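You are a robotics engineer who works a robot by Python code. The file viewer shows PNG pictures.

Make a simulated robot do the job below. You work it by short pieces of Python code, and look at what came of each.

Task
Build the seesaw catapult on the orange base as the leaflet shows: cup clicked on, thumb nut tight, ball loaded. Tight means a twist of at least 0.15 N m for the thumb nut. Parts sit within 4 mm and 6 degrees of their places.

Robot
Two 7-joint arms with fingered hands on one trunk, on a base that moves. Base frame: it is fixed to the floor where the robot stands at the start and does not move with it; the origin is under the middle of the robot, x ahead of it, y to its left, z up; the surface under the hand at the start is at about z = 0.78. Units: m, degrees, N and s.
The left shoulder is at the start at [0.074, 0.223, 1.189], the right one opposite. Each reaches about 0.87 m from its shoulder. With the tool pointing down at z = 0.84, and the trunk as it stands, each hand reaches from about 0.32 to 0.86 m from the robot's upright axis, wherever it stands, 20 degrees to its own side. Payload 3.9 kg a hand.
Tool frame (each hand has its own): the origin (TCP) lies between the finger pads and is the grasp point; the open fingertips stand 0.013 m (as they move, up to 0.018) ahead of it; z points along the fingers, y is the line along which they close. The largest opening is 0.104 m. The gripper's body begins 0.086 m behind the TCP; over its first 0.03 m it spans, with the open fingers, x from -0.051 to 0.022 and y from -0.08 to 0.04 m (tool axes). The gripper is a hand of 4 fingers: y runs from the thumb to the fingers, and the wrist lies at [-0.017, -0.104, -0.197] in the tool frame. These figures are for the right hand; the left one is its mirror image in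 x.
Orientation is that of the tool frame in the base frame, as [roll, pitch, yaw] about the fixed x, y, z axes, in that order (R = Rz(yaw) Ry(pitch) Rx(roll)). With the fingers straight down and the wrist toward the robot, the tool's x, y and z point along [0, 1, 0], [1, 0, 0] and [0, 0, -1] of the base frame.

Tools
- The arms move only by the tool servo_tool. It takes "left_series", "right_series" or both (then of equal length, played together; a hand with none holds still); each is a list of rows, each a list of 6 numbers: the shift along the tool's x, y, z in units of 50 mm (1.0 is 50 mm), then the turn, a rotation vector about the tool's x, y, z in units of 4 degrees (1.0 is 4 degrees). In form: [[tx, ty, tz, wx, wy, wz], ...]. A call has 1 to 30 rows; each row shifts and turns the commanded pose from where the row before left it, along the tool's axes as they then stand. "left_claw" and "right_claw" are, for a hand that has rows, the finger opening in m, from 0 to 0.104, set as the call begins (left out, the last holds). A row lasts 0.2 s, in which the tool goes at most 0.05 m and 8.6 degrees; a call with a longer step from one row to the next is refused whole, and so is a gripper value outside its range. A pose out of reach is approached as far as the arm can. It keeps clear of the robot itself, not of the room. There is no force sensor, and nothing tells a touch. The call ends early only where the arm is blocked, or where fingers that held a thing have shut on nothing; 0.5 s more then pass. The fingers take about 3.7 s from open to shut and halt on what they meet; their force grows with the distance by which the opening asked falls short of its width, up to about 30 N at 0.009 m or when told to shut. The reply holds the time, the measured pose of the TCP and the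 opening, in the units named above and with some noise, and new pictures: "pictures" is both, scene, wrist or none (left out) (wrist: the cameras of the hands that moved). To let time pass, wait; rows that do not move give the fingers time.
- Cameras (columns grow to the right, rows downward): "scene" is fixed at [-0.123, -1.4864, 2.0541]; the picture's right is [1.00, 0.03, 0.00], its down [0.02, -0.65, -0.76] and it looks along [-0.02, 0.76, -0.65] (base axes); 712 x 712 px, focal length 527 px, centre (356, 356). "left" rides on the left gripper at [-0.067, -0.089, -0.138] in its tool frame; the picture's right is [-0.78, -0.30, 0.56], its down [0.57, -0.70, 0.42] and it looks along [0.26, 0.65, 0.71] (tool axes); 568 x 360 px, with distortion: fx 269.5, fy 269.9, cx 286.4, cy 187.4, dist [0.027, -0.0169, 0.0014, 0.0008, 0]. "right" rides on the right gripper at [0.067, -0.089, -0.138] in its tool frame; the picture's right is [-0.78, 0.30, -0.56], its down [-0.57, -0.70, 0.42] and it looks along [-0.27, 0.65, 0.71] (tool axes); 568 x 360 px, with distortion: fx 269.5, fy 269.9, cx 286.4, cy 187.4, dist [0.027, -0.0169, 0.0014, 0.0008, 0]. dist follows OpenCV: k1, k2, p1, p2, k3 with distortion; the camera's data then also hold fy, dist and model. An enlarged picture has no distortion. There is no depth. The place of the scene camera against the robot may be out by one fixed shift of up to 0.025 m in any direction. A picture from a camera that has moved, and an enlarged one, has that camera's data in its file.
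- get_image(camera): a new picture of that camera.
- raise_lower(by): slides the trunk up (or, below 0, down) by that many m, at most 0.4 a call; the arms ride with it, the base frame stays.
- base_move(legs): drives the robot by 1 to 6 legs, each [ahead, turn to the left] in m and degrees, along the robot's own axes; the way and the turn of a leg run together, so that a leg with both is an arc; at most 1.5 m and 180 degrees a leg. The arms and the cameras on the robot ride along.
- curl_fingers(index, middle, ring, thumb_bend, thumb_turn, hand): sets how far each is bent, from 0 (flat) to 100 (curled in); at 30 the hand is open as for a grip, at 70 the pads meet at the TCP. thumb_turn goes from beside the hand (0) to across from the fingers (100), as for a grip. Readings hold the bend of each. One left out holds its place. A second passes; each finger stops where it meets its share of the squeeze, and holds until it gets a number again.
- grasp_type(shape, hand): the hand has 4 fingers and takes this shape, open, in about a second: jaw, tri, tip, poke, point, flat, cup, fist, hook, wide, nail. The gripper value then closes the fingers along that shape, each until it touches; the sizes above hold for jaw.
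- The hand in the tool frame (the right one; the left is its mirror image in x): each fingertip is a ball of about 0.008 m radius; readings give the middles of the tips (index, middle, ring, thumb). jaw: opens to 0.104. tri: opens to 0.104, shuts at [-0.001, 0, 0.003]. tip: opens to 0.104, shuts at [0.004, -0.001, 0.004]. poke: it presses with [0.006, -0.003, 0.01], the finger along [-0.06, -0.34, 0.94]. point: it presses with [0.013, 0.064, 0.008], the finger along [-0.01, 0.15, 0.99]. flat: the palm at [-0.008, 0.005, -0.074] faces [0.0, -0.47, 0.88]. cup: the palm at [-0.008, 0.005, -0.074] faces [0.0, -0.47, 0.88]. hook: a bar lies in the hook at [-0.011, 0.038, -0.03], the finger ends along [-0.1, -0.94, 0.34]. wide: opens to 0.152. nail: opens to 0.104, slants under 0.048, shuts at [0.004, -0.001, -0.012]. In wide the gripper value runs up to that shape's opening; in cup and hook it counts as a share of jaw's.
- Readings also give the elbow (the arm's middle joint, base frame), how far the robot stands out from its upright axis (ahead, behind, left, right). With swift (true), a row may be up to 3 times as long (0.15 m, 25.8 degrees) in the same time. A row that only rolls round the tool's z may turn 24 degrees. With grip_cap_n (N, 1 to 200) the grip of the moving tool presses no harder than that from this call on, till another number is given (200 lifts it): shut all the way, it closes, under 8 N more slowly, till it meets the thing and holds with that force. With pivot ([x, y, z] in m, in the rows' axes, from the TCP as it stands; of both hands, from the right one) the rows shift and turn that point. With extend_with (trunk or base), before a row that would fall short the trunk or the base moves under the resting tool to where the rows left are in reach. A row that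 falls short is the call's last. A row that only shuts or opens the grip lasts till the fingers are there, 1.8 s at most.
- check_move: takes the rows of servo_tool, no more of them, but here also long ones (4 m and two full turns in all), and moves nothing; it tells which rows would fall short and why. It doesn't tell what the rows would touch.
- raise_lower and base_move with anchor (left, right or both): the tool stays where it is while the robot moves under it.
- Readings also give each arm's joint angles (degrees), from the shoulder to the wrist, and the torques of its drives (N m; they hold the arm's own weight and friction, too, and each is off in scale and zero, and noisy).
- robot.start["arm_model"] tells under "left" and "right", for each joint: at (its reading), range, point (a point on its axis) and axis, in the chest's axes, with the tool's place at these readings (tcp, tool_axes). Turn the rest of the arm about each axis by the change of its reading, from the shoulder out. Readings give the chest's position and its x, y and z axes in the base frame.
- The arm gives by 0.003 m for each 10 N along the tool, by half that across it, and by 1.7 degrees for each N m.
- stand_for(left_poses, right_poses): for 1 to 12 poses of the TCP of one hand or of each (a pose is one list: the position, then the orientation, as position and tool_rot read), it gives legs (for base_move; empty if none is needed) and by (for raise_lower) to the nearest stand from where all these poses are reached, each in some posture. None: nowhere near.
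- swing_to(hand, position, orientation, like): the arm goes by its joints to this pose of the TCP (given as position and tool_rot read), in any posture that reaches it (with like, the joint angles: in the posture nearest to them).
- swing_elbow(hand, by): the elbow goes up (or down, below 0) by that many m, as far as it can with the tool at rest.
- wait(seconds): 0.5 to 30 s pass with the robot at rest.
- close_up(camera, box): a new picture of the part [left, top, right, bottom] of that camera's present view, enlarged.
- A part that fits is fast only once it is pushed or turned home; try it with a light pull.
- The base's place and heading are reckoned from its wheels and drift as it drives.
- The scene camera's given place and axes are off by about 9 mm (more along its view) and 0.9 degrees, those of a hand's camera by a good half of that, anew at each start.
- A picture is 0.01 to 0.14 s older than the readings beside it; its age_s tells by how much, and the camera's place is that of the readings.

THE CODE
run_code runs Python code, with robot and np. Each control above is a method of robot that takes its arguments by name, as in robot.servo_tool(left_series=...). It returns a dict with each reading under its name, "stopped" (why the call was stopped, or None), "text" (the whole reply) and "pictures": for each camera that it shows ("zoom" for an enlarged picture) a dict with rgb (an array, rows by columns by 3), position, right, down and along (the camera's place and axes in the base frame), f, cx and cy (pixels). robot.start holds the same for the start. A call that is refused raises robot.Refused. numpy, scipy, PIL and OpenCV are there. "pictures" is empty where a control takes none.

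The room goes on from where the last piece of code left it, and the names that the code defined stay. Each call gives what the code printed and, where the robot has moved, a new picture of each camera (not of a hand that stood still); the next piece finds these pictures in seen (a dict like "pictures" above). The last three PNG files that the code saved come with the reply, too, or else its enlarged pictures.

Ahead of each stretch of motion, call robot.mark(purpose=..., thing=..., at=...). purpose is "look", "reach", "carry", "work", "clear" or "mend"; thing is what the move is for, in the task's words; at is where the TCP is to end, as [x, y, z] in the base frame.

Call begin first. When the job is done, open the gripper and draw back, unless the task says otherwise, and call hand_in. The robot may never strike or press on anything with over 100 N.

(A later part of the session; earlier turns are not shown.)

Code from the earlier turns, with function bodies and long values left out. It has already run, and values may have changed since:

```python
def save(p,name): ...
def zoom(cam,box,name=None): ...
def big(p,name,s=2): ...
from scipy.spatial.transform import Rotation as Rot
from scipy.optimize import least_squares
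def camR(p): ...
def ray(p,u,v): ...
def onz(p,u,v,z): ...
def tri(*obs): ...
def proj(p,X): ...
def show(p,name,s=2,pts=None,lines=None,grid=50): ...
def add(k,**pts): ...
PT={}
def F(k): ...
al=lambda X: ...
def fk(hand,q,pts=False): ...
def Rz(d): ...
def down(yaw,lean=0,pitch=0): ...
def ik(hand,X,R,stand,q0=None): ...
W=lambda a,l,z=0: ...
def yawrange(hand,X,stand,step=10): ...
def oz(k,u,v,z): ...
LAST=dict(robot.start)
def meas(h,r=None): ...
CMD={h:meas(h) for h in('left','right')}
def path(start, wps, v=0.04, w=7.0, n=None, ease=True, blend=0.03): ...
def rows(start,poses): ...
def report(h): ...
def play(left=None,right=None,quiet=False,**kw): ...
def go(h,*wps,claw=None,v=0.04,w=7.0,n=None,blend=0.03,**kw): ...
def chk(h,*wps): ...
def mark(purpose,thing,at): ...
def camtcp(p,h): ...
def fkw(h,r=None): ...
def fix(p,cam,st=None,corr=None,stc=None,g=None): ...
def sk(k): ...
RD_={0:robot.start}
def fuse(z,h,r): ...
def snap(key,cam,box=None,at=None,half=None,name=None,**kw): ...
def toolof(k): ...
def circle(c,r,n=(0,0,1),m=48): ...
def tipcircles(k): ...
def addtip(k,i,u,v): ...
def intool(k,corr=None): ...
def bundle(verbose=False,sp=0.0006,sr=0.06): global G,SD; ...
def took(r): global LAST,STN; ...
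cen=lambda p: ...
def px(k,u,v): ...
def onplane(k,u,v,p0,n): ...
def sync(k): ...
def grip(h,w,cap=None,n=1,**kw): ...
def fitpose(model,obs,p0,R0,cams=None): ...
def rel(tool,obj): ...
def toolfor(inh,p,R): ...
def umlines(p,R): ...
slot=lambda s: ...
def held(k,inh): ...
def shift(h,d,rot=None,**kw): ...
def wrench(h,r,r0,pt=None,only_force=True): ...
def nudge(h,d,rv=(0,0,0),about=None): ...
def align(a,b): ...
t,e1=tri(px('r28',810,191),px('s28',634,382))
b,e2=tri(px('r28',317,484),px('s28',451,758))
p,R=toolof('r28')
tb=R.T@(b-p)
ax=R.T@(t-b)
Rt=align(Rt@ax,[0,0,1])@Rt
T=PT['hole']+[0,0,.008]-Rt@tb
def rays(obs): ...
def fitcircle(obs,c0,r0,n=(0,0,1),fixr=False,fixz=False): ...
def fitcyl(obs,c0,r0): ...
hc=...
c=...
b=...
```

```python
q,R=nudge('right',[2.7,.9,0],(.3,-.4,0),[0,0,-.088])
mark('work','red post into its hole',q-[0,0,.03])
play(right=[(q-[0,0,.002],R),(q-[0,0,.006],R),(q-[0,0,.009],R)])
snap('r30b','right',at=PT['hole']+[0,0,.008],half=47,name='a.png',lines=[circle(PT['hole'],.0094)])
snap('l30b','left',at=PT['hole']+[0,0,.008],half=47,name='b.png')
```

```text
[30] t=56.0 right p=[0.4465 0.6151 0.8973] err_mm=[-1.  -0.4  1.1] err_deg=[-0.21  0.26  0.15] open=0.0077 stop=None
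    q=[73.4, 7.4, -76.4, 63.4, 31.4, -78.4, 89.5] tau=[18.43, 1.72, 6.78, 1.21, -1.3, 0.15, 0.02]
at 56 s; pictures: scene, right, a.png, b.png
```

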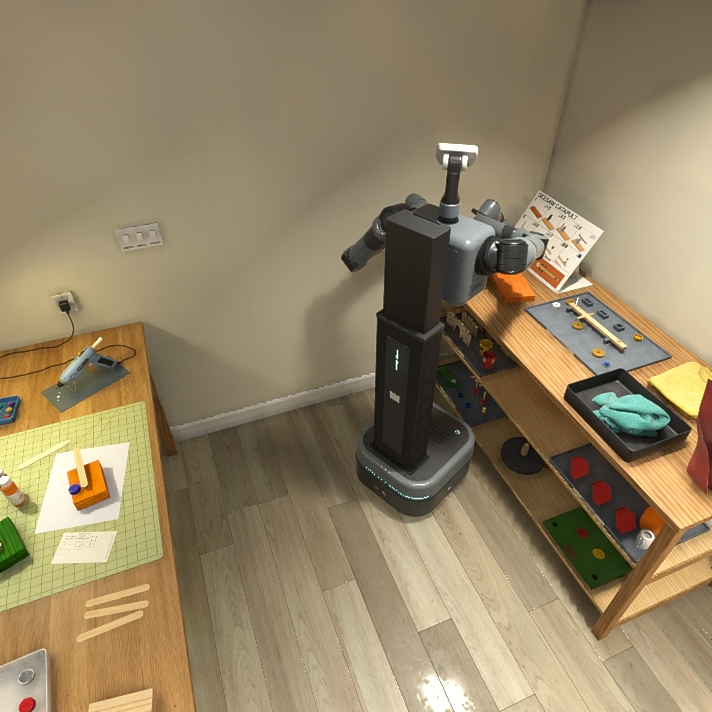

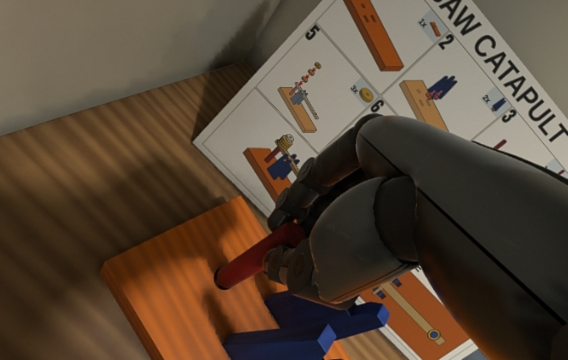

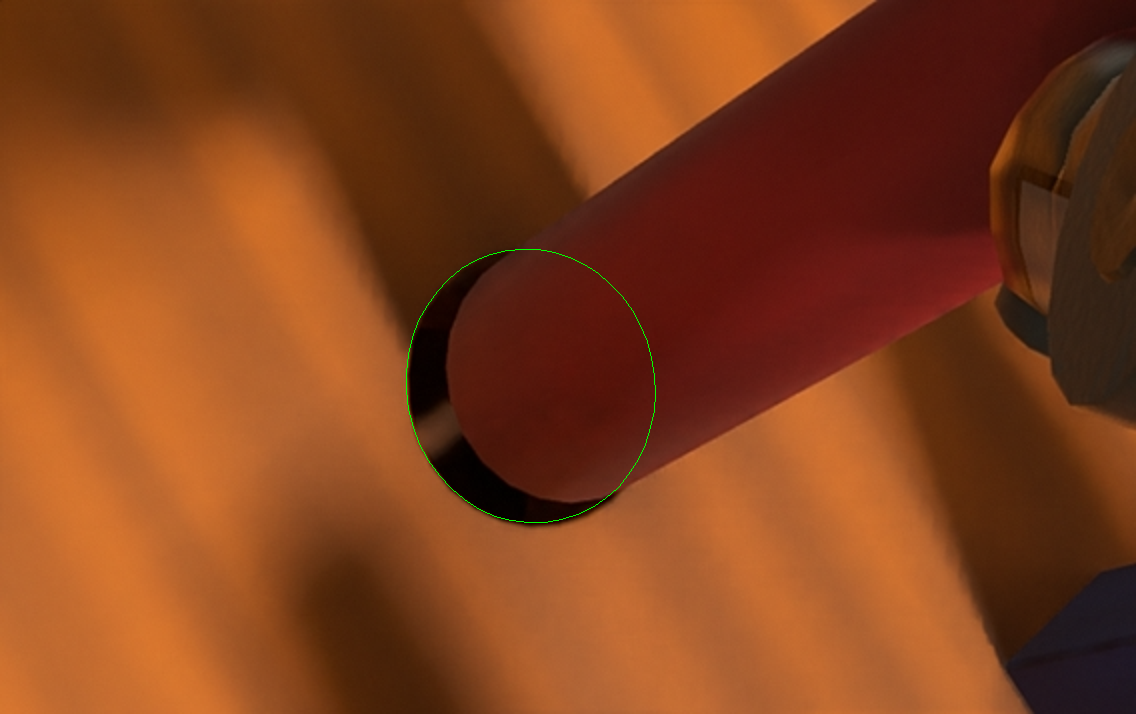

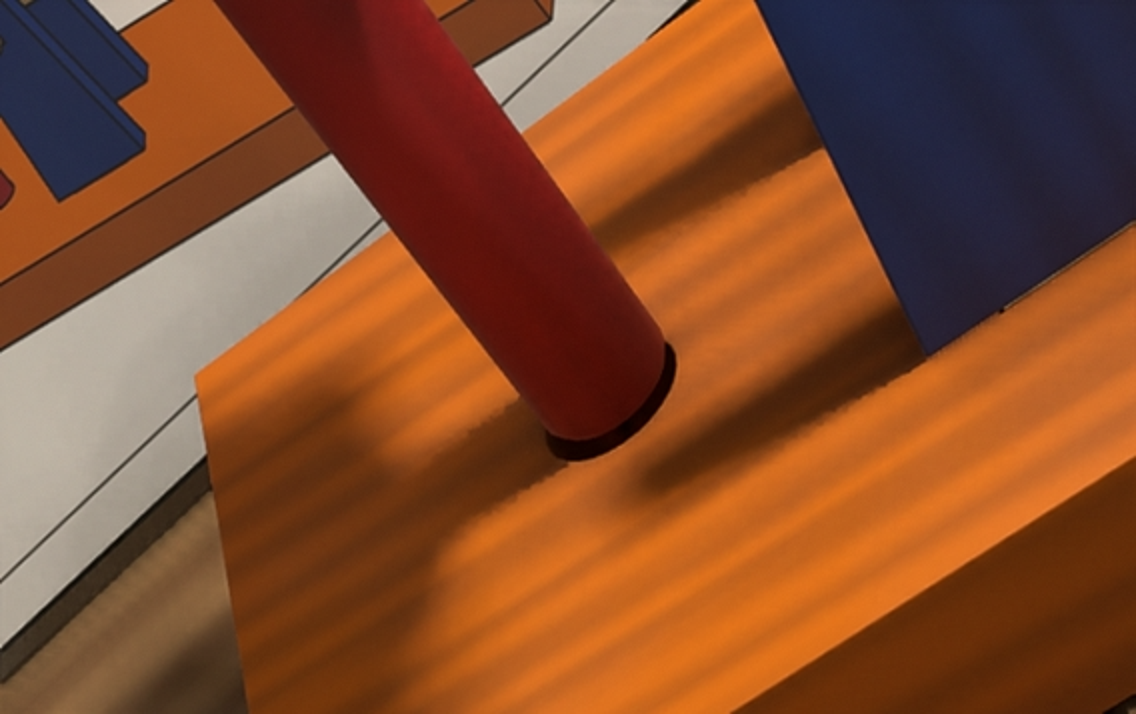

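```python
shift('right',[-.3,0,-8],n=3); f=wrench('right',LAST,RD_[30]); print(f)
if f[2]<3.0:
    shift('right',[0,0,-15],n=4); print(wrench('right',LAST,RD_[30]))
snap('r32b','right',at=PT['hole']+[0,0,.03],half=90,name='a.png',lines=[circle(PT['hole'],.0094),circle(PT['hole']+[0,0,.077],.008)])
snap('l32b','left',at=PT['hole']+[0,0,.045],half=75,name='b.png',lines=[circle(PT['hole'],.0094),circle(PT['hole']+[0,0,.077],.008)])
```

```text
[31] t=57.1 right p=[0.4453 0.6146 0.8892] err_mm=[-1.9 -0.9  1. ] err_deg=[-0.21  0.26  0.15] open=0.0077 stop=None
    q=[72.7, 7.1, -76.9, 63.0, 30.8, -77.9, 89.9] tau=[18.34, 2.07, 6.66, 1.31, -1.28, 0.04, 0.01]
[-0.04  0.6  -0.18]
[32] t=58.1 right p=[0.445  0.6146 0.8777] err_mm=[-2.2 -0.9  4.5] err_deg=[-0.07  0.23  0.05] open=0.0077 stop=None
    q=[71.8, 6.2, -77.6, 61.1, 30.0, -76.3, 90.3] tau=[16.47, 0.87, 5.13, 1.06, -0.45, 0.14, -0.11]
[0.83 0.81 4.31]
at 58 s; pictures: scene, right, a.png, b.png
```

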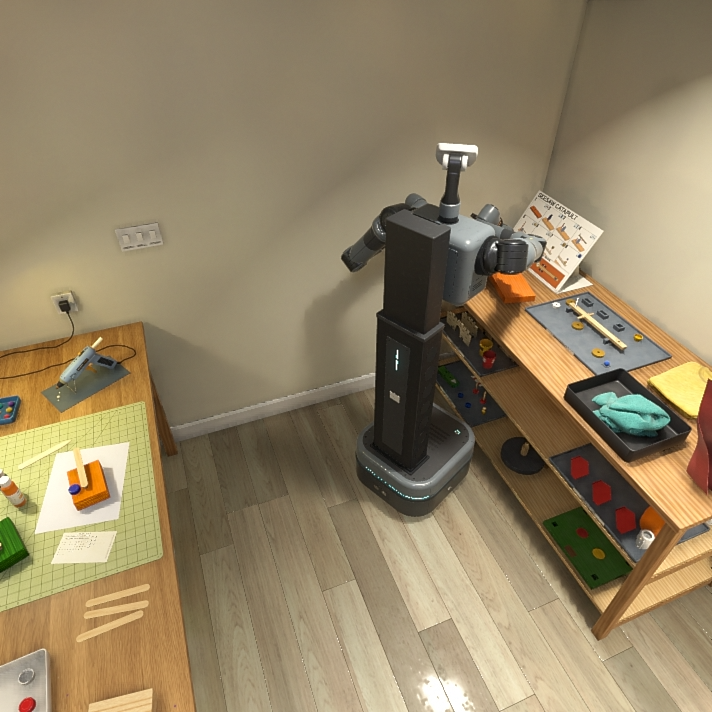

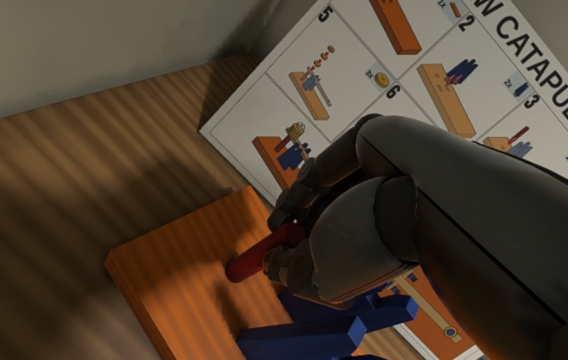

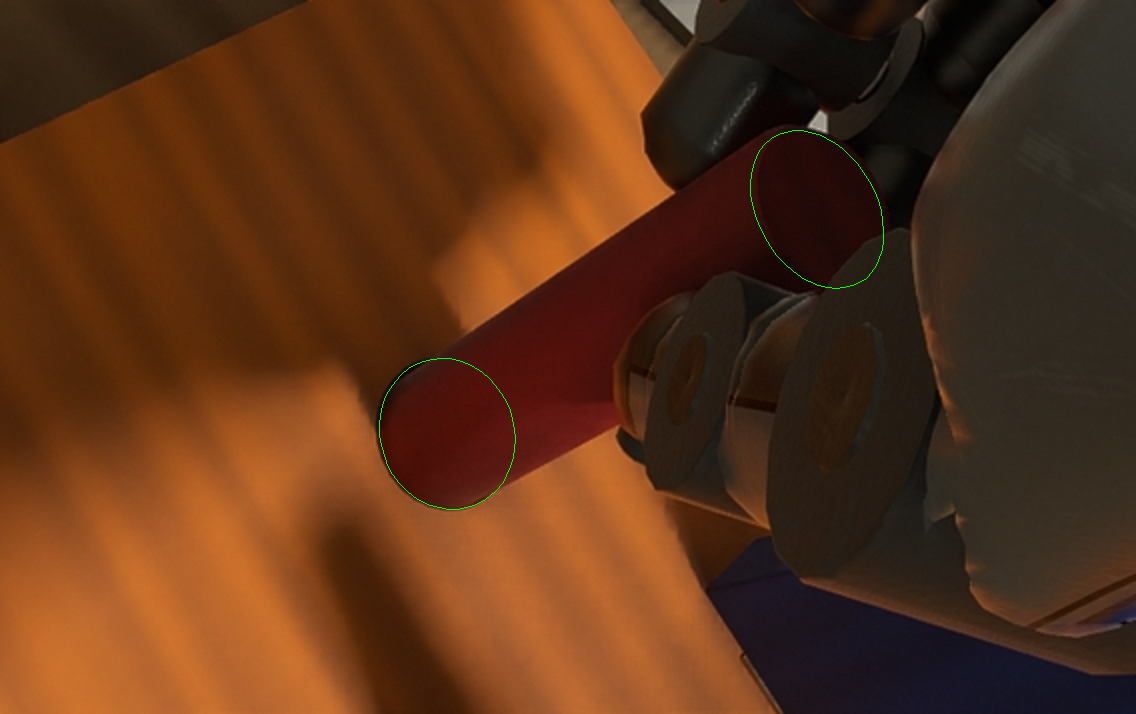

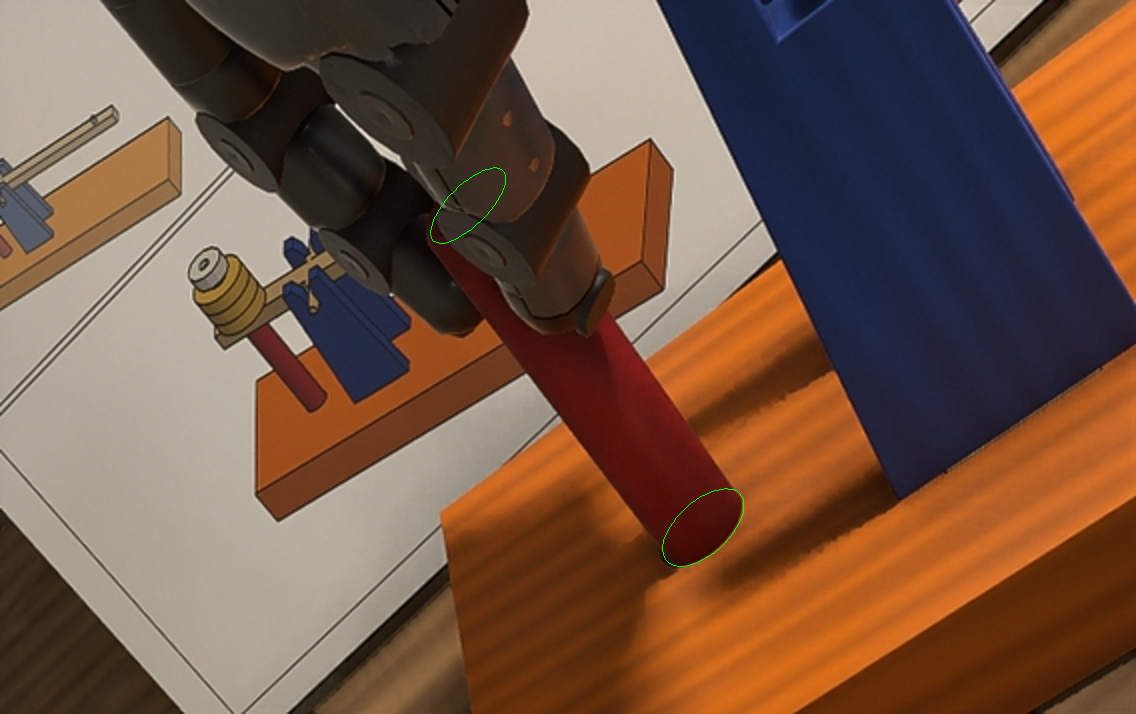

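```python
bs=(PT['Asm']+PT['Asp'])/2; bl=(PT['Alm']+PT['Alp'])/2; bv=(bs-bl)/np.linalg.norm(bs-bl); byaw=np.degrees(np.arctan2(-bv[0],bv[1])); Rb=Rz(byaw)
piv=bl+bv*((PT['axm']-bl)@bv); piv[2]=PT['axm'][2]
BM={n:Rb.T@(PT[n]-piv) for n in('Asm','Asp','Alm','Alp','axm','stud','peg')}; print(byaw,piv,BM)
p,R=CMD['right']
mark('clear','red post',p+[0,0,.07])
play(right=[(p+[0,0,.002],R),(p+[0,0,.003],R),(p+[0,0,.0035],R),(p+[0,0,.0035],R)],right_claw=0.03)
snap('r33','right',at=PT['hole']+[0,0,.03],half=130); sync('r33'); p,R=CMD['right']
Rg=down(byaw,0,-2.5); g=piv-0.05*bv+[0,0,.003]
mark('reach','wooden arm',g)
go('right',(p+[0,0,.085],R),(W(.68,.17,.95),down(28)),(g+[0,0,.10],Rg),(g+[0,0,.04],Rg),claw=0.036)
snap('r34','right',[20,170,340,360],name='a.png',pts=list(PT.values()))
snap('l34','left',at=PT['hole']+[0,0,.045],half=95,name='b.png',lines=[circle(PT['hole'],.0094),circle(PT['hole']+[0,0,.077],.008)])
print(toolof('r34')[0]-CMD['right'][0])
```

```text
22.99151930934761 [0.7188 0.1898 0.8091] {'Asm': array([-0.0098,  0.0878,  0.0052]), 'Asp': array([0.0098, 0.0879, 0.0051]), 'Alm': array([-0.0094, -0.2099,  0.0051]), 'Alp': array([ 0.0094, -0.2096,  0.0053]), 'axm': array([-0.0379, -0.    ,  0.    ]), 'stud': array([0.0001, 0.062 , 0.0484]), 'peg': array([-0.0001, -0.1775,  0.0115])}
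[33] t=59.3 right p=[0.4463 0.6139 0.8783] err_mm=[-0.9 -1.6  1.6] err_deg=[-0.13  0.31  0.15] open=0.0283 stop=None
    q=[71.9, 6.2, -77.5, 61.4, 30.1, -76.6, 90.1] tau=[18.25, 2.04, 6.63, 1.19, -1.17, 0.1, -0.02]
[34] t=63.5 right p=[0.7406 0.1425 0.8505] err_mm=[ 2.3 -1.2 -1.6] err_deg=[0.09 0.04 0.21] open=0.0348 stop=None
    q=[18.5, 96.0, -54.7, 120.5, 24.7, -46.2, 95.1] tau=[8.61, 10.97, 7.59, 0.06, -0.88, 0.04, 0.0]
[ 0.0017 -0.0008 -0.0011]
at 64 s; pictures: scene, right, a.png, b.png
```

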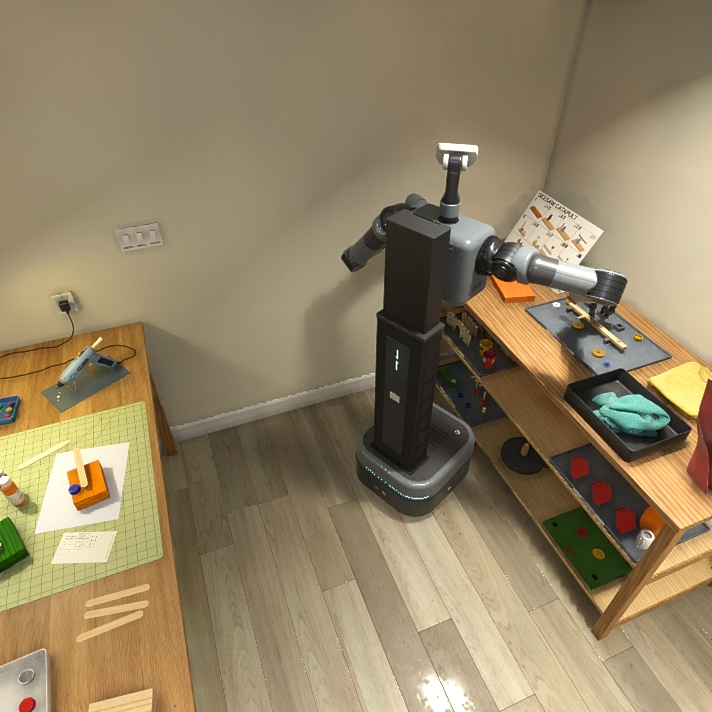

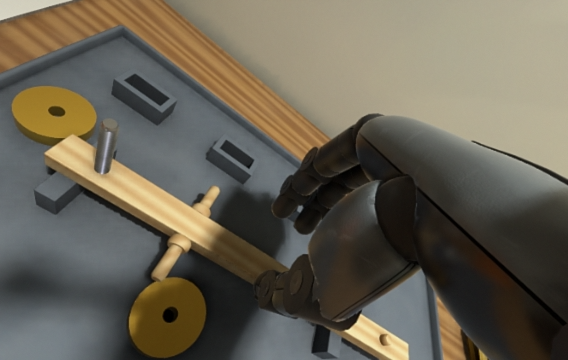

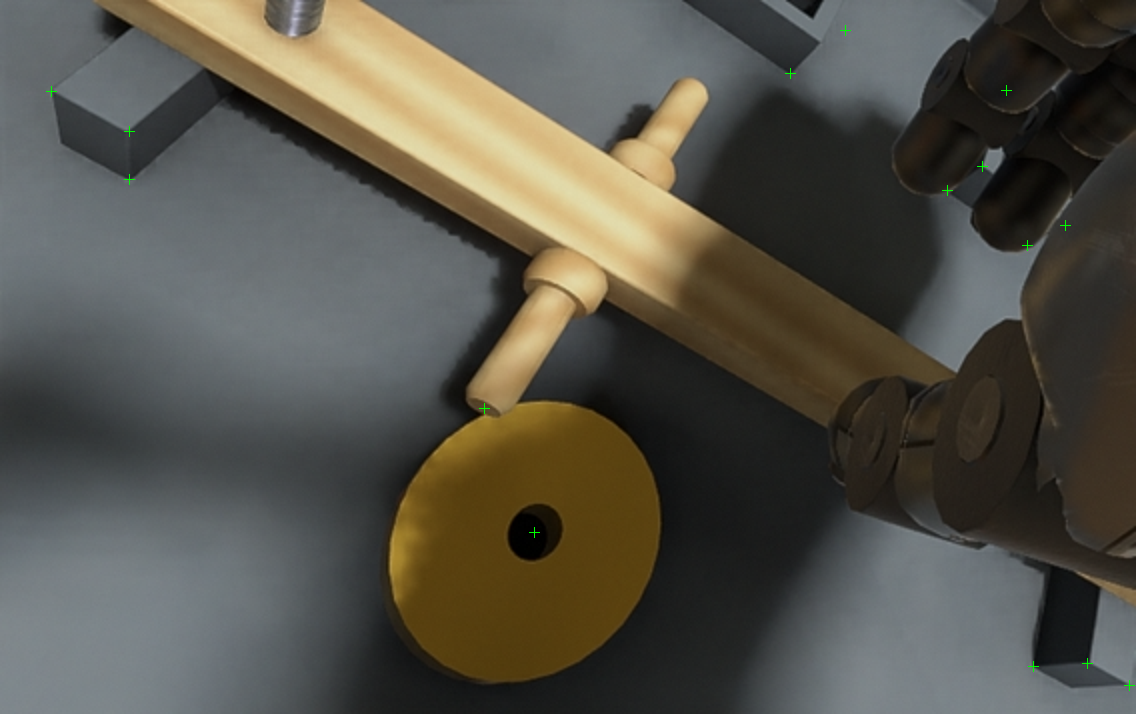

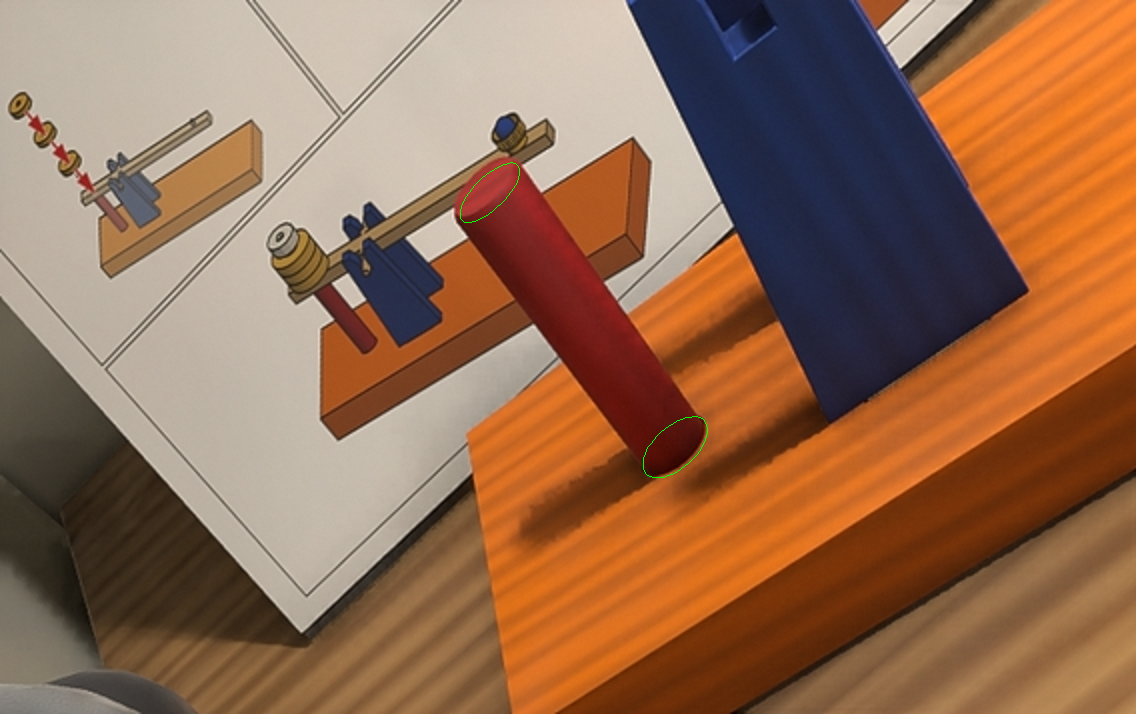

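```python
add('r34',B1tmp=(52,92),B1tmm=(129,132),B1bmm=(130,180),axm=(484,407),dB=(535,532),H2bmm=(791,73))
fitcircle({'r34':[(389,560),(545,401),(661,520),(640,600),(420,455),(620,430),(420,645),(530,680)]},PT['dB'],.024,fixz=True)
fitcircle({'r34':[(507,535),(563,528),(537,503),(532,561)]},PT['dB'],.005,fixz=True)
snap('r34b','right',[0,75,170,185],name='a.png',pts=list(PT.values()))
snap('r34c','right',[335,300,430,360],name='b.png',pts=list(PT.values()))
snap('s34','scene',at=PT['nut'],half=15,name='c.png',pts=list(PT.values()))
```

```text
circle [0.6831 0.1537 0.793 ] r 22.2 res [-0.39 -0.32  0.16  0.29  0.92 -0.37 -0.3   0.01]
circle [0.6833 0.1534 0.793 ] r 4.58 res [-0. -0.  0.  0.]
at 64 s; pictures: a.png, b.png, c.png
```

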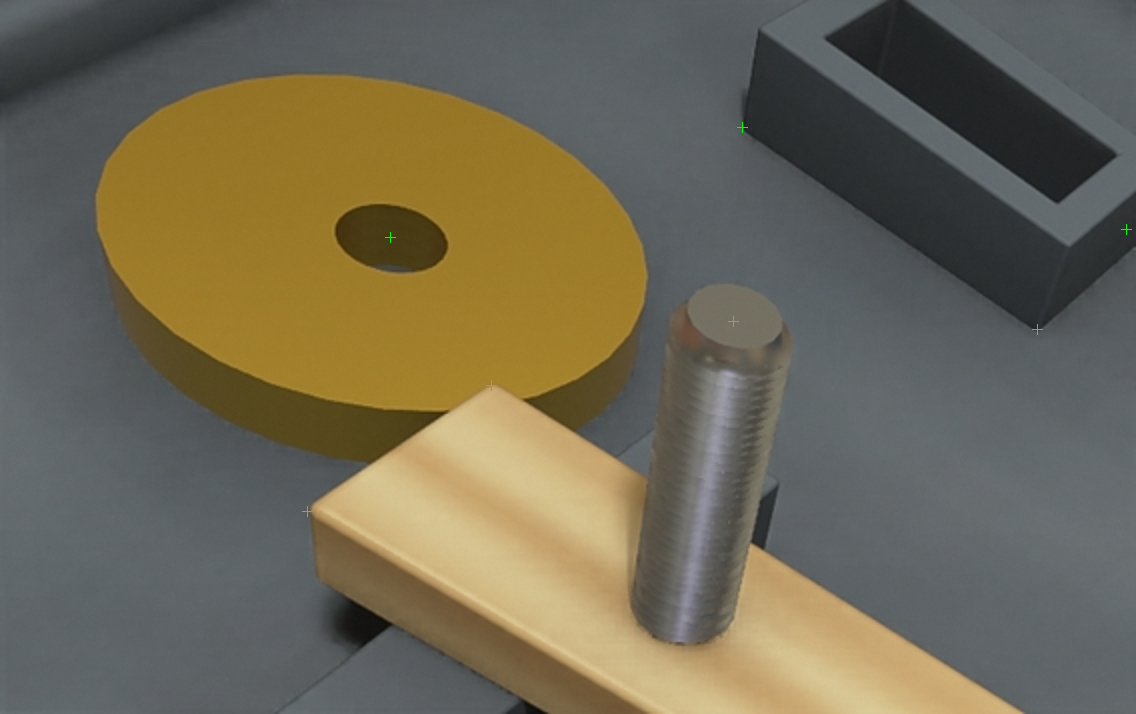

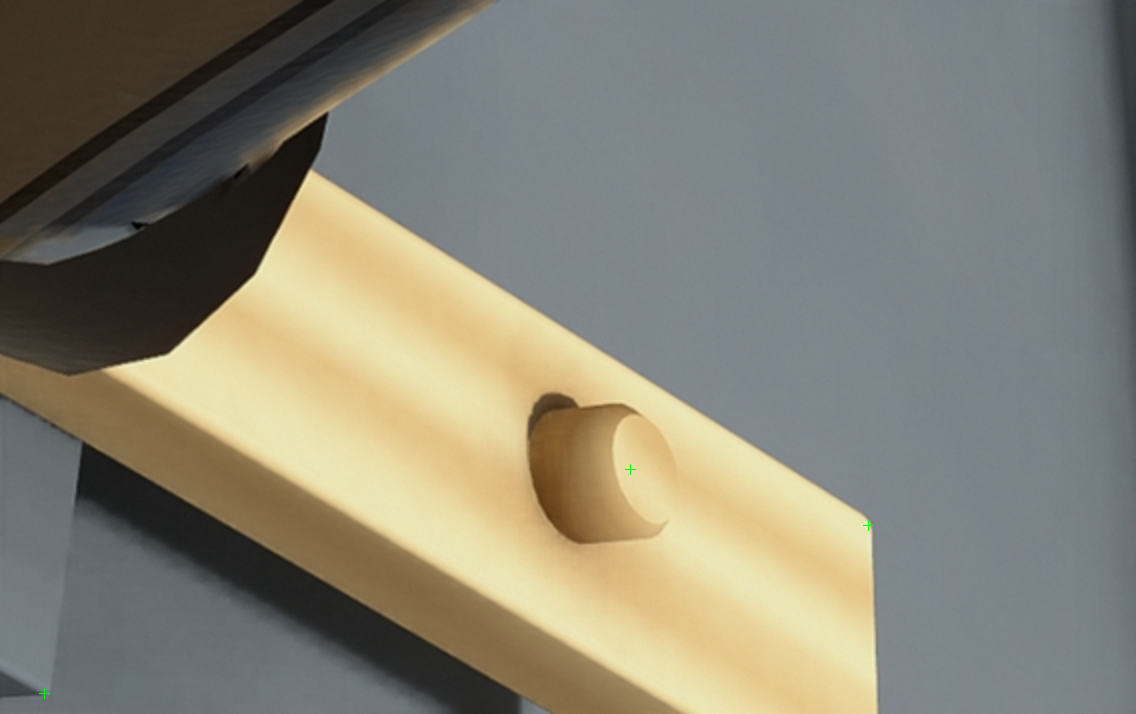

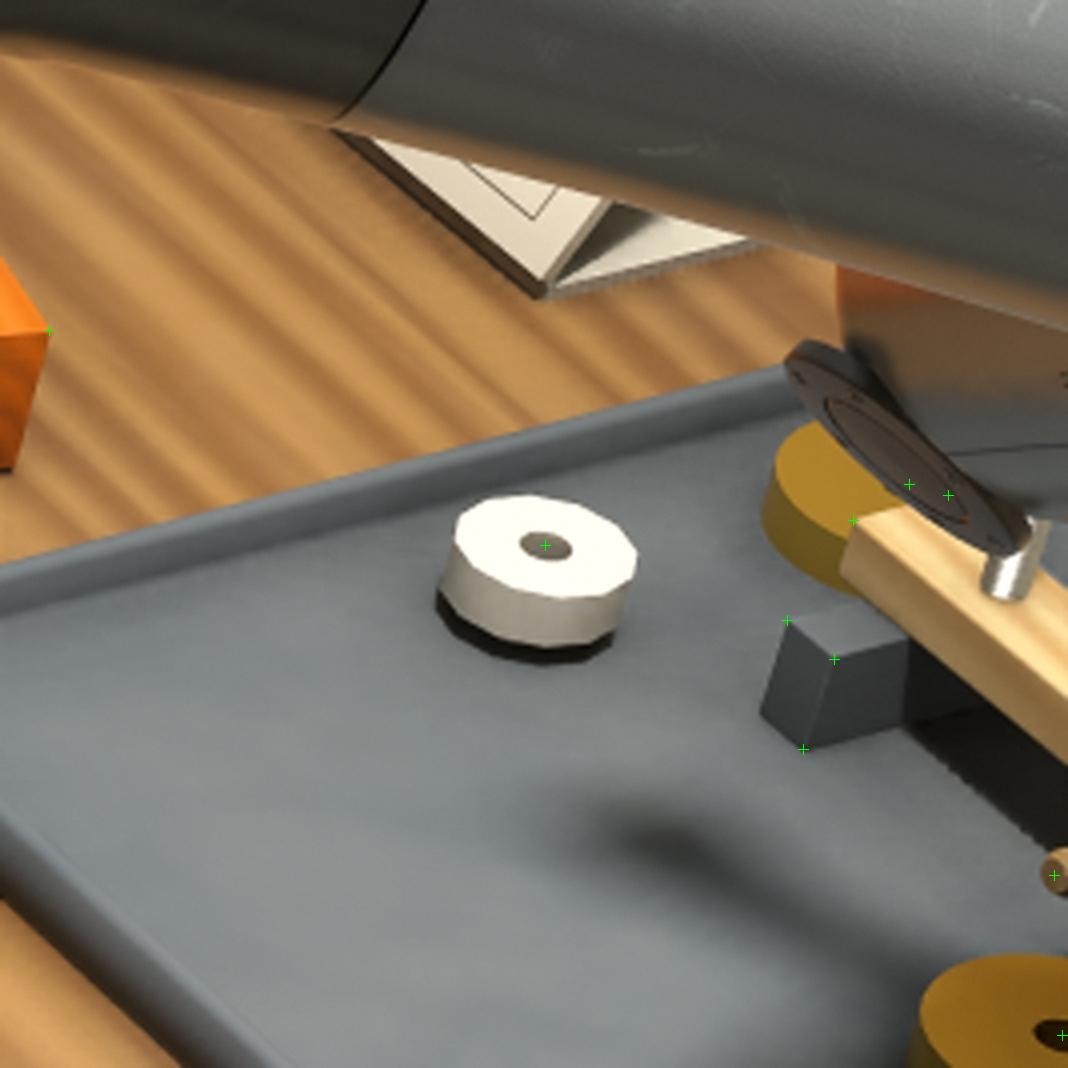

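```python
add('r34b',dA=(391,238),stud=(735,316),H1bmp=(742,128),H1bmm=(1037,329),Asp=(492,384),Asm=(310,511))
add('r34c',peg=(644,468),Alp=(872,522)); bundle()
fitcircle({'r34b':[(96,205),(310,73),(647,275),(420,410),(150,113),(560,150),(200,350),(590,368)]},PT['dA'],.024,fixz=True)
bs=(PT['Asm']+PT['Asp'])/2; bl=(PT['Alm']+PT['Alp'])/2; bv=(bs-bl)/np.linalg.norm(bs-bl); byaw=np.degrees(np.arctan2(-bv[0],bv[1])); Rb=Rz(byaw)
piv=bl+bv*((PT['axm']-bl)@bv); piv[2]=PT['axm'][2]
BM={n:Rb.T@(PT[n]-piv) for n in('Asm','Asp','Alm','Alp','axm','stud','peg')}; print(byaw,piv,BM)
print('beam bottom',onplane('r34b',318,579,PT['Asm'],Rb[:,0]))
sync('r34'); g=piv-0.05*bv+[0,0,.0032]+Rb@[.001,0,0]
go('right',(g,Rg),claw=0.032,v=0.015)
grip('right',0.0,cap=25)
mark('carry','wooden arm',(cen('S1')+cen('S2'))/2+[0.007,-.05,.087])
go('right',(g+[0,0,.05],Rg),v=0.015)
print(LAST['right_fingertips'])
snap('r37','right',[0,20,330,280],name='a.png')
snap('s37','scene',at=CMD['right'][0]-[0,0.02,.0],half=42,name='b.png')
```

```text
left mm [-5.5  0.7  0.3] deg [-0.5   0.28  0.4 ] sd [0.4 0.4 0.7] [0.07 0.07 0.06]
right mm [ 4.1 -0.3  7.1] deg [ 0.28 -0.46  0.76] sd [0.4 0.4 0.8] [0.06 0.06 0.05]
scene mm [-1.1 11.1  1.8] deg [-0.13 -0.03  0.48] sd [3.  2.5 2. ] [0.05 0.07 0.06]
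G [-1.9124  0.0781] -0.33437312639034195 cost 133.3 426
l1a rms 1.9 max 4.4 peg
r17b rms 2.0 max 3.9 H1bmm
r28 rms 2.9 max 4.8 H3bmm
s2 rms 1.5 max 4.3 Asp
('right', 28) [ 0.68  0.04 -0.14] [ 0.02  0.02 -0.05]
('right', 29) [-0.35  0.12  0.03] [-0.   -0.02 -0.  ]
('right', 34) [-0.16  0.26  0.11] [0.03 0.01 0.07]
circle [0.7018 0.3081 0.793 ] r 21.94 res [-0.14  0.12  0.21  0.01  0.12 -0.28 -0.01 -0.03]
22.982143132746017 [0.7188 0.1899 0.8091] {'Asm': array([-0.0098,  0.0877,  0.0051]), 'Asp': array([0.0098, 0.0879, 0.0051]), 'Alm': array([-0.0094, -0.21  ,  0.0051]), 'Alp': array([ 0.0094, -0.2096,  0.0052]), 'axm': array([-0.038, -0.   ,  0.   ]), 'stud': array([0.0001, 0.062 , 0.0485]), 'peg': array([-0.0001, -0.1778,  0.0118])}
beam bottom [0.6756 0.2667 0.8034]
[35] t=64.7 right p=[0.7365 0.1447 0.813 ] err_mm=[-2.7  0.4  0.6] err_deg=[0.09 0.04 0.21] open=0.0325 stop=None
    q=[16.6, 89.8, -56.0, 116.0, 18.9, -46.3, 96.4] tau=[9.26, 10.08, 7.27, 0.19, -0.83, 0.0, 0.02]
[36] t=66.4 right p=[0.7363 0.1449 0.8129] err_mm=[-2.9  0.6  0.5] err_deg=[0.18 0.08 0.21] open=0.0125 stop=None
    q=[16.6, 89.8, -56.0, 116.0, 18.9, -46.2, 96.5] tau=[9.18, 10.92, 7.59, 0.56, -0.8, 0.04, -0.03]
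    tips [[0.0079, 0.0132, 0.0041], [-0.011, 0.0128, 0.0035], [-0.0301, -0.0075, -0.0598], [-0.0002, -0.0167, 0.0021]]
[37] t=67.7 right p=[0.7381 0.1455 0.8641] err_mm=[-1.1  1.2  1.7] err_deg=[ 0.13 -0.05  0.11] open=0.0124 stop=None
    q=[18.4, 97.1, -53.0, 122.0, 26.8, -47.2, 94.2] tau=[9.83, 10.25, 7.96, -0.12, -0.8, 0.05, -0.08]
[[0.0079, 0.0132, 0.0041], [-0.011, 0.0128, 0.0035], [-0.0303, -0.0052, -0.0647], [-0.0002, -0.0167, 0.0021]]
at 68 s; pictures: scene, right, a.png, b.png
```

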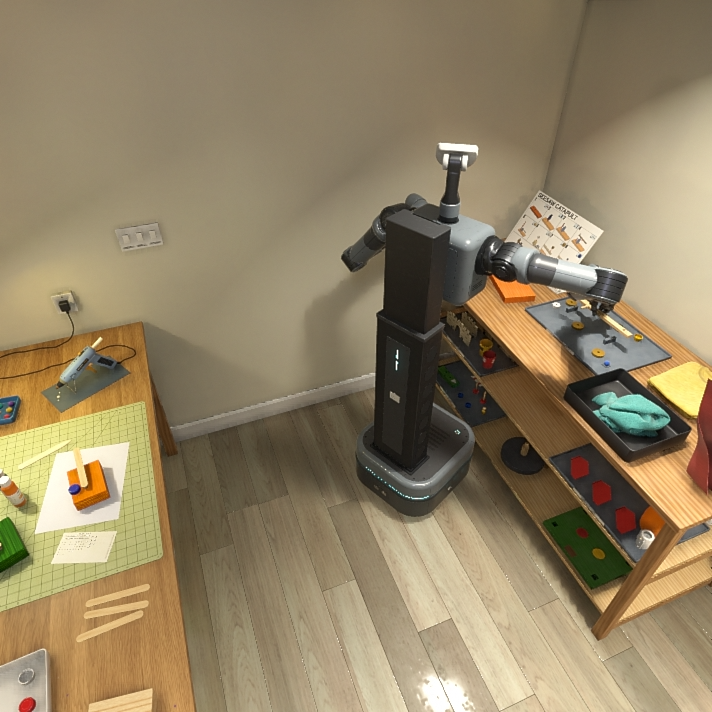

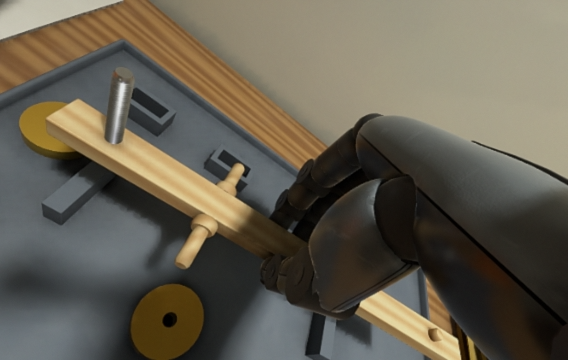

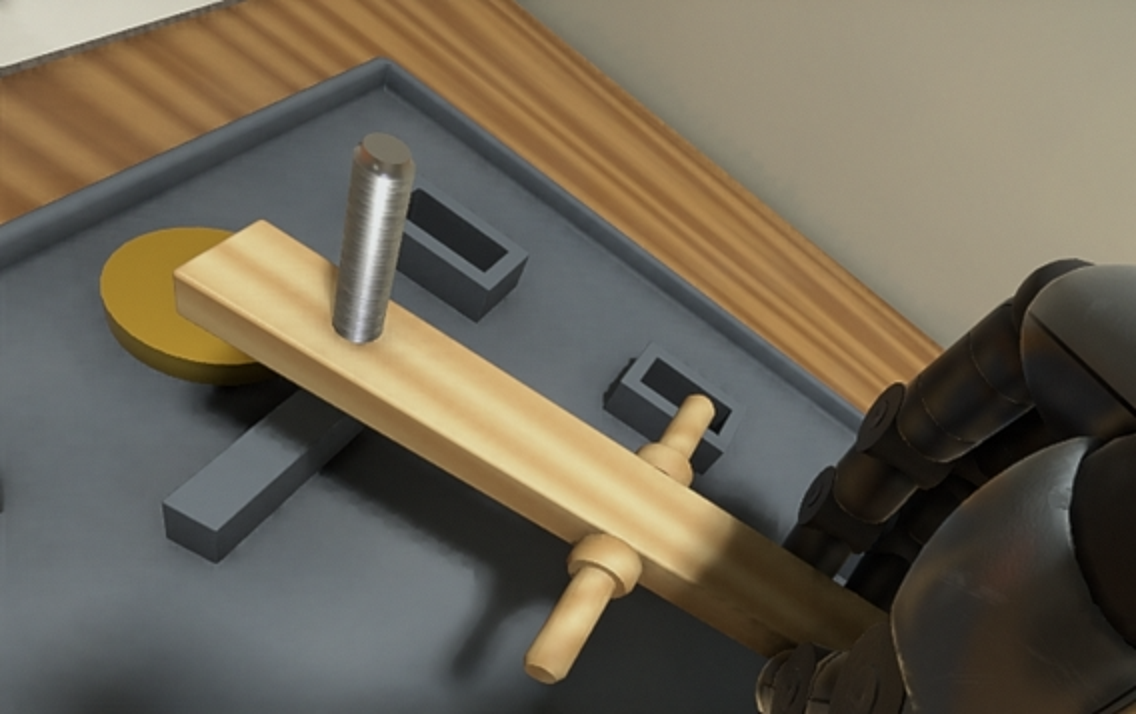

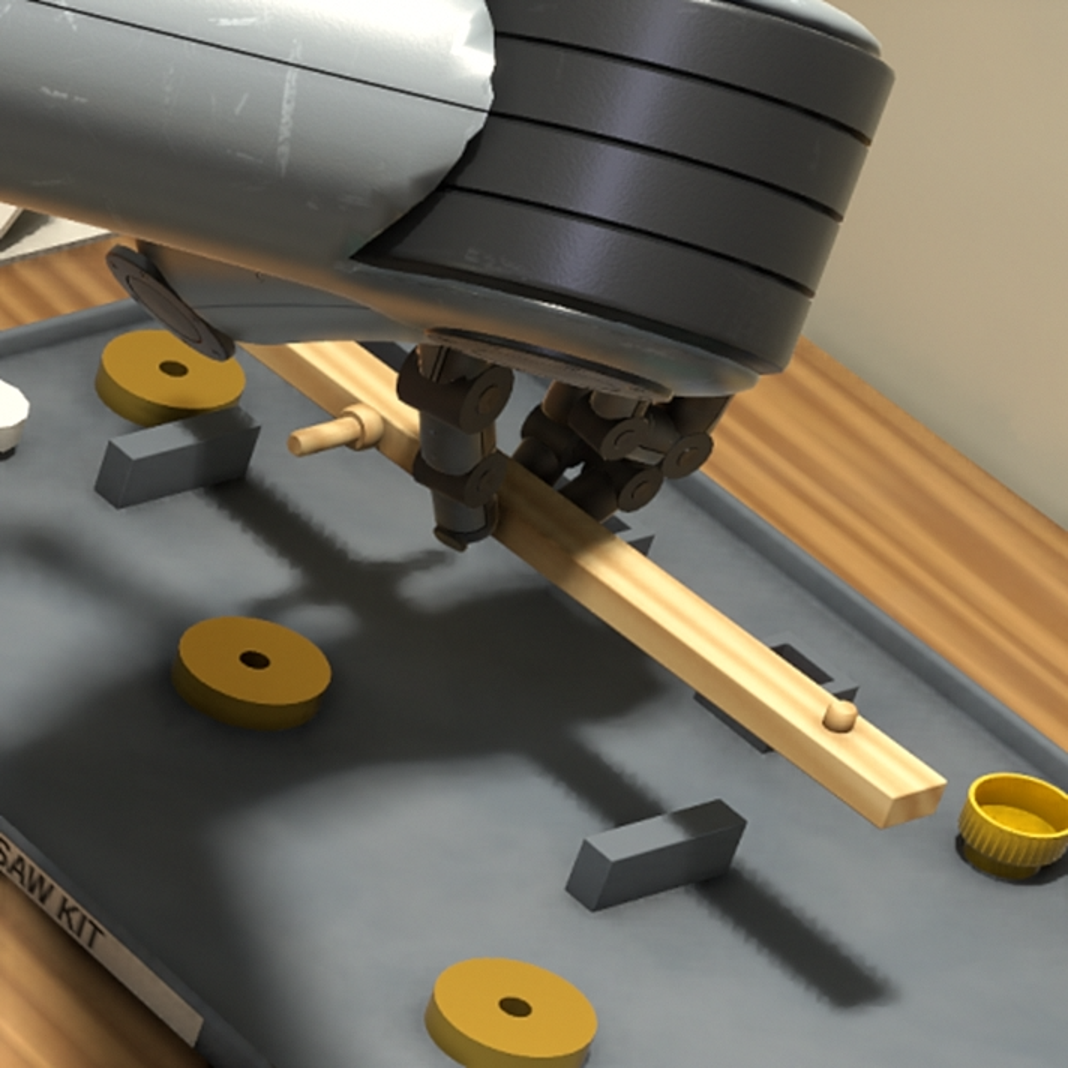

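```python
add('r37',B1tmp=(162,501),B1tmm=(216,531),B1bmm=(216,564),H1bmm=(476,322)); bundle()
o=fitpose(BM,{'r37':dict(stud=(384,149),Asp=(262,218),Asm=(173,272),axm=(539,674)),'s37':dict(axm=(295,444),peg=(842,709),Alm=(895,798),Alp=(947,783))},piv+[0,0,.05],Rb)
inb=rel(toolof('r37'),o); print(inb); sync('r37')
Rbase=Rz(8.45); PV=(cen('S1')+cen('S2'))/2; PV[2]=0.8927
T=toolfor(inb,PV+[0,0,.027],Rbase)
go('right',(W(.72,-.10,.93),down(21,0,-2.5)),(T[0]+[.012,-.08,.03],T[1]),(T[0]+[0,0,.025],T[1]),T,blend=0.02)
snap('r38','right',[10,50,330,300],name='a.png',lines=umlines(cen('S1'),Rbase)+umlines(cen('S2'),Rbase))
snap('l38','left',at=PT['hole']+[0,0,.045],half=110,name='b.png')
```

```text
left mm [-5.5  0.7  0.3] deg [-0.5   0.28  0.4 ] sd [0.4 0.4 0.7] [0.07 0.07 0.06]
right mm [ 4.1 -0.2  7.1] deg [ 0.28 -0.46  0.76] sd [0.4 0.4 0.8] [0.06 0.06 0.05]
scene mm [-1.2 11.1  2. ] deg [-0.13 -0.03  0.48] sd [3.  2.5 2. ] [0.05 0.07 0.06]
G [-1.9355  0.1297] -0.3361353647271895 cost 134.5 434
l1a rms 1.9 max 4.4 peg
r17b rms 2.0 max 3.9 H1bmm
r28 rms 2.9 max 4.8 H3bmm
s2 rms 1.5 max 4.3 Asp
('right', 29) [-0.35  0.12  0.03] [-0.   -0.02 -0.  ]
('right', 34) [-0.19  0.23  0.09] [0.03 0.01 0.07]
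('right', 37) [0.18 0.12 0.11] [ 0.    0.01 -0.  ]
fit [0.7185 0.1894 0.8587] rpy [-1.38 -0.34 23.51] res [ 1.   0.7 -0.6 -0.3 -0.5 -0.   0.6 -0.5 -0.2  0.9  0.5 -0.9 -0.8  1.1 -0.6 -1.4]
(array([ 0.0481, -0.0014,  0.0052]), array([[ 0.0073,  0.9996,  0.0259],
       [ 0.9992, -0.0084,  0.0395],
       [ 0.0397,  0.0255, -0.9989]]))
[38] t=71.2 right p=[0.4673 0.5087 0.9199] err_mm=[ 1.3  0.3 -3.8] err_deg=[-0.08 -0.05 -0.03] open=0.0117 stop=None
    q=[72.6, 22.1, -77.2, 89.1, 40.5, -102.6, 119.5] tau=[17.52, 2.87, 8.43, 1.42, -1.36, -0.09, 0.0]
at 71 s; pictures: scene, right, a.png, b.png
```

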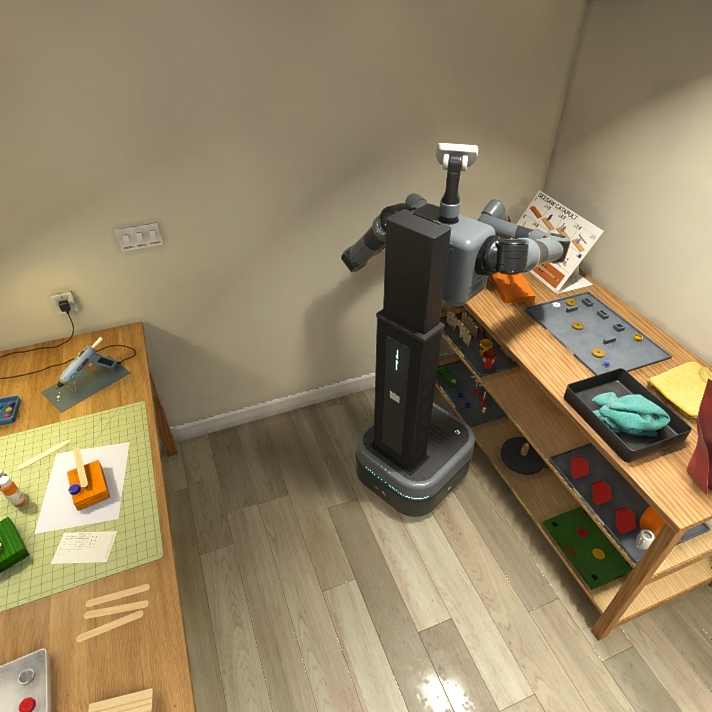

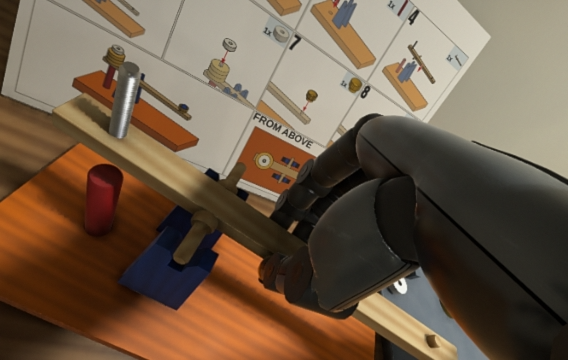

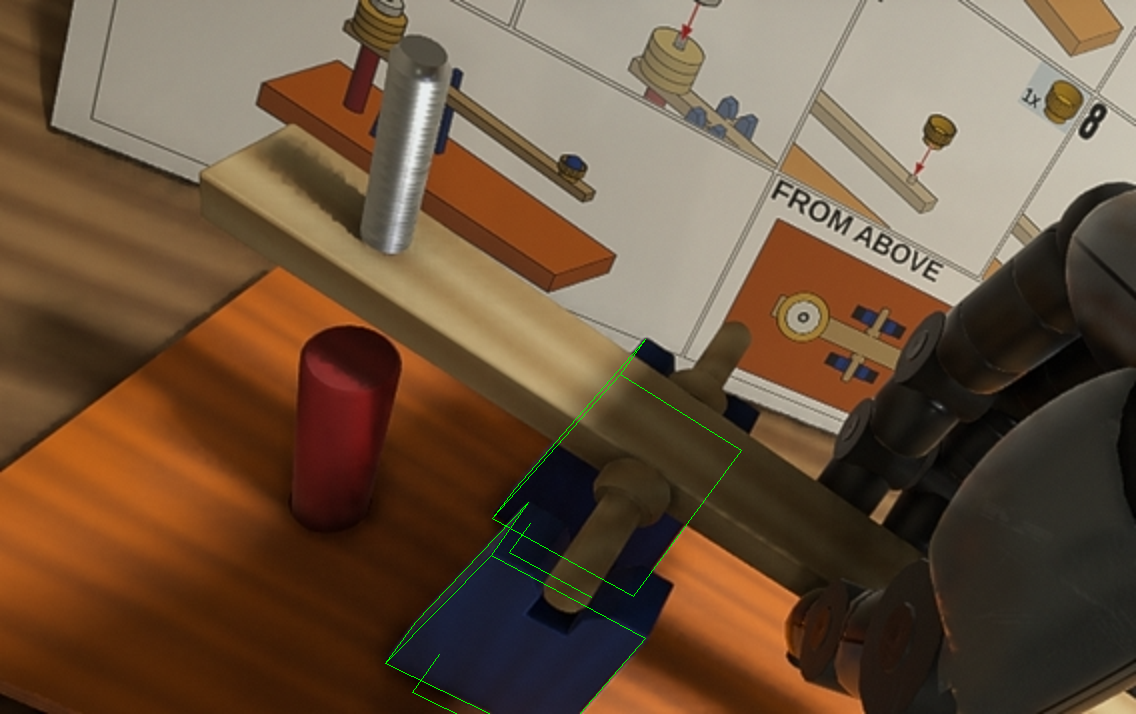

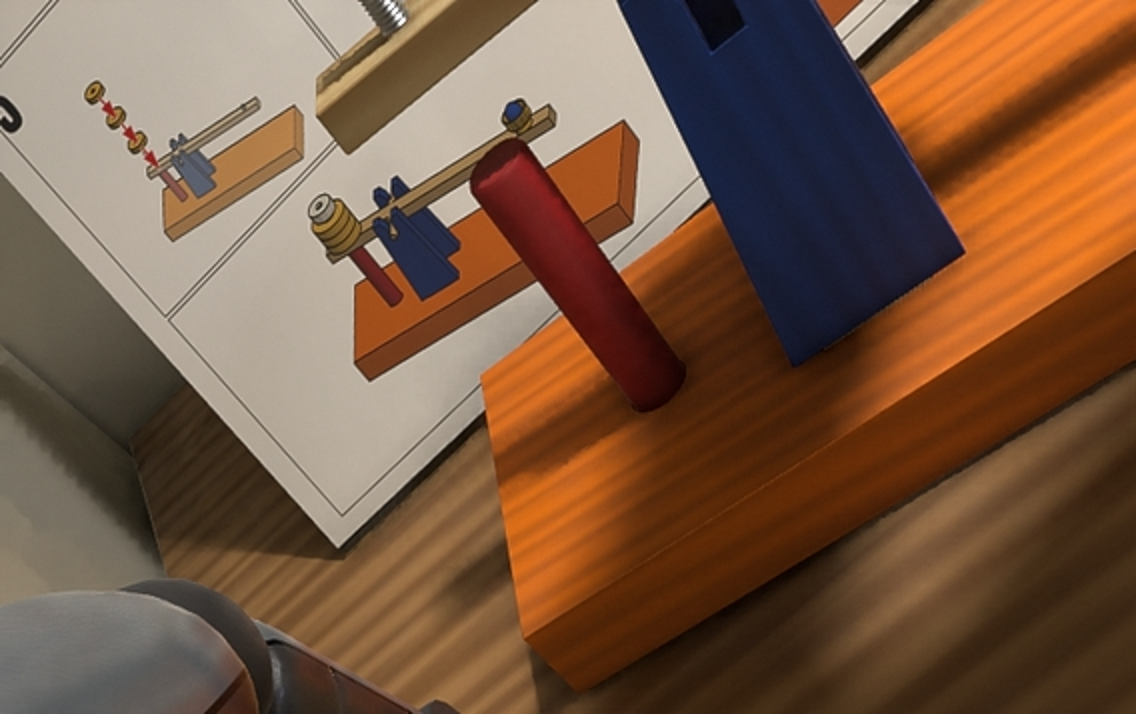

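```python
add('r38',Opp=(278,265),ptop=(350,357),V1bmp=(387,663)); add('l38',Opp=(480,377),Omp=(524,638),ptop=(498,164),V1bmp=(794,367),V1bmm=(966,253))
add('l34',ptop=(487,190),V1bmp=(830,422),V1bmm=(1029,291),Opp=(467,436)); add('r18',V1bmp=(158,669)); add('r20',V1bmp=(209,649))
snap('r38b','right',[100,150,280,320],name='a.png',pts=[PT['V1bmp']])
snap('r38c','right',[350,280,480,360],name='b.png')
bundle()
o=fitpose(BM,{'r38':dict(stud=(422,50),Asp=(292,122),Asm=(199,174),axm=(563,605)),'l38':dict(Asp=(315,79),Asm=(317,115))},PV+[0,0,.03],Rbase)
print(Rbase.T@(o[0]-PV)*1000,rel(toolof('r38'),o),PT['ptop'])
```

```text
Traceback (most recent call last):
  File "code54", line 4, in <module>
    snap('r38b','right',[100,150,280,320],name='a.png',pts=[PT['V1bmp']])
                                                            ~~^^^^^^^^^
KeyError: 'V1bmp'
at 71 s; pictures: none, as the robot has not moved
```

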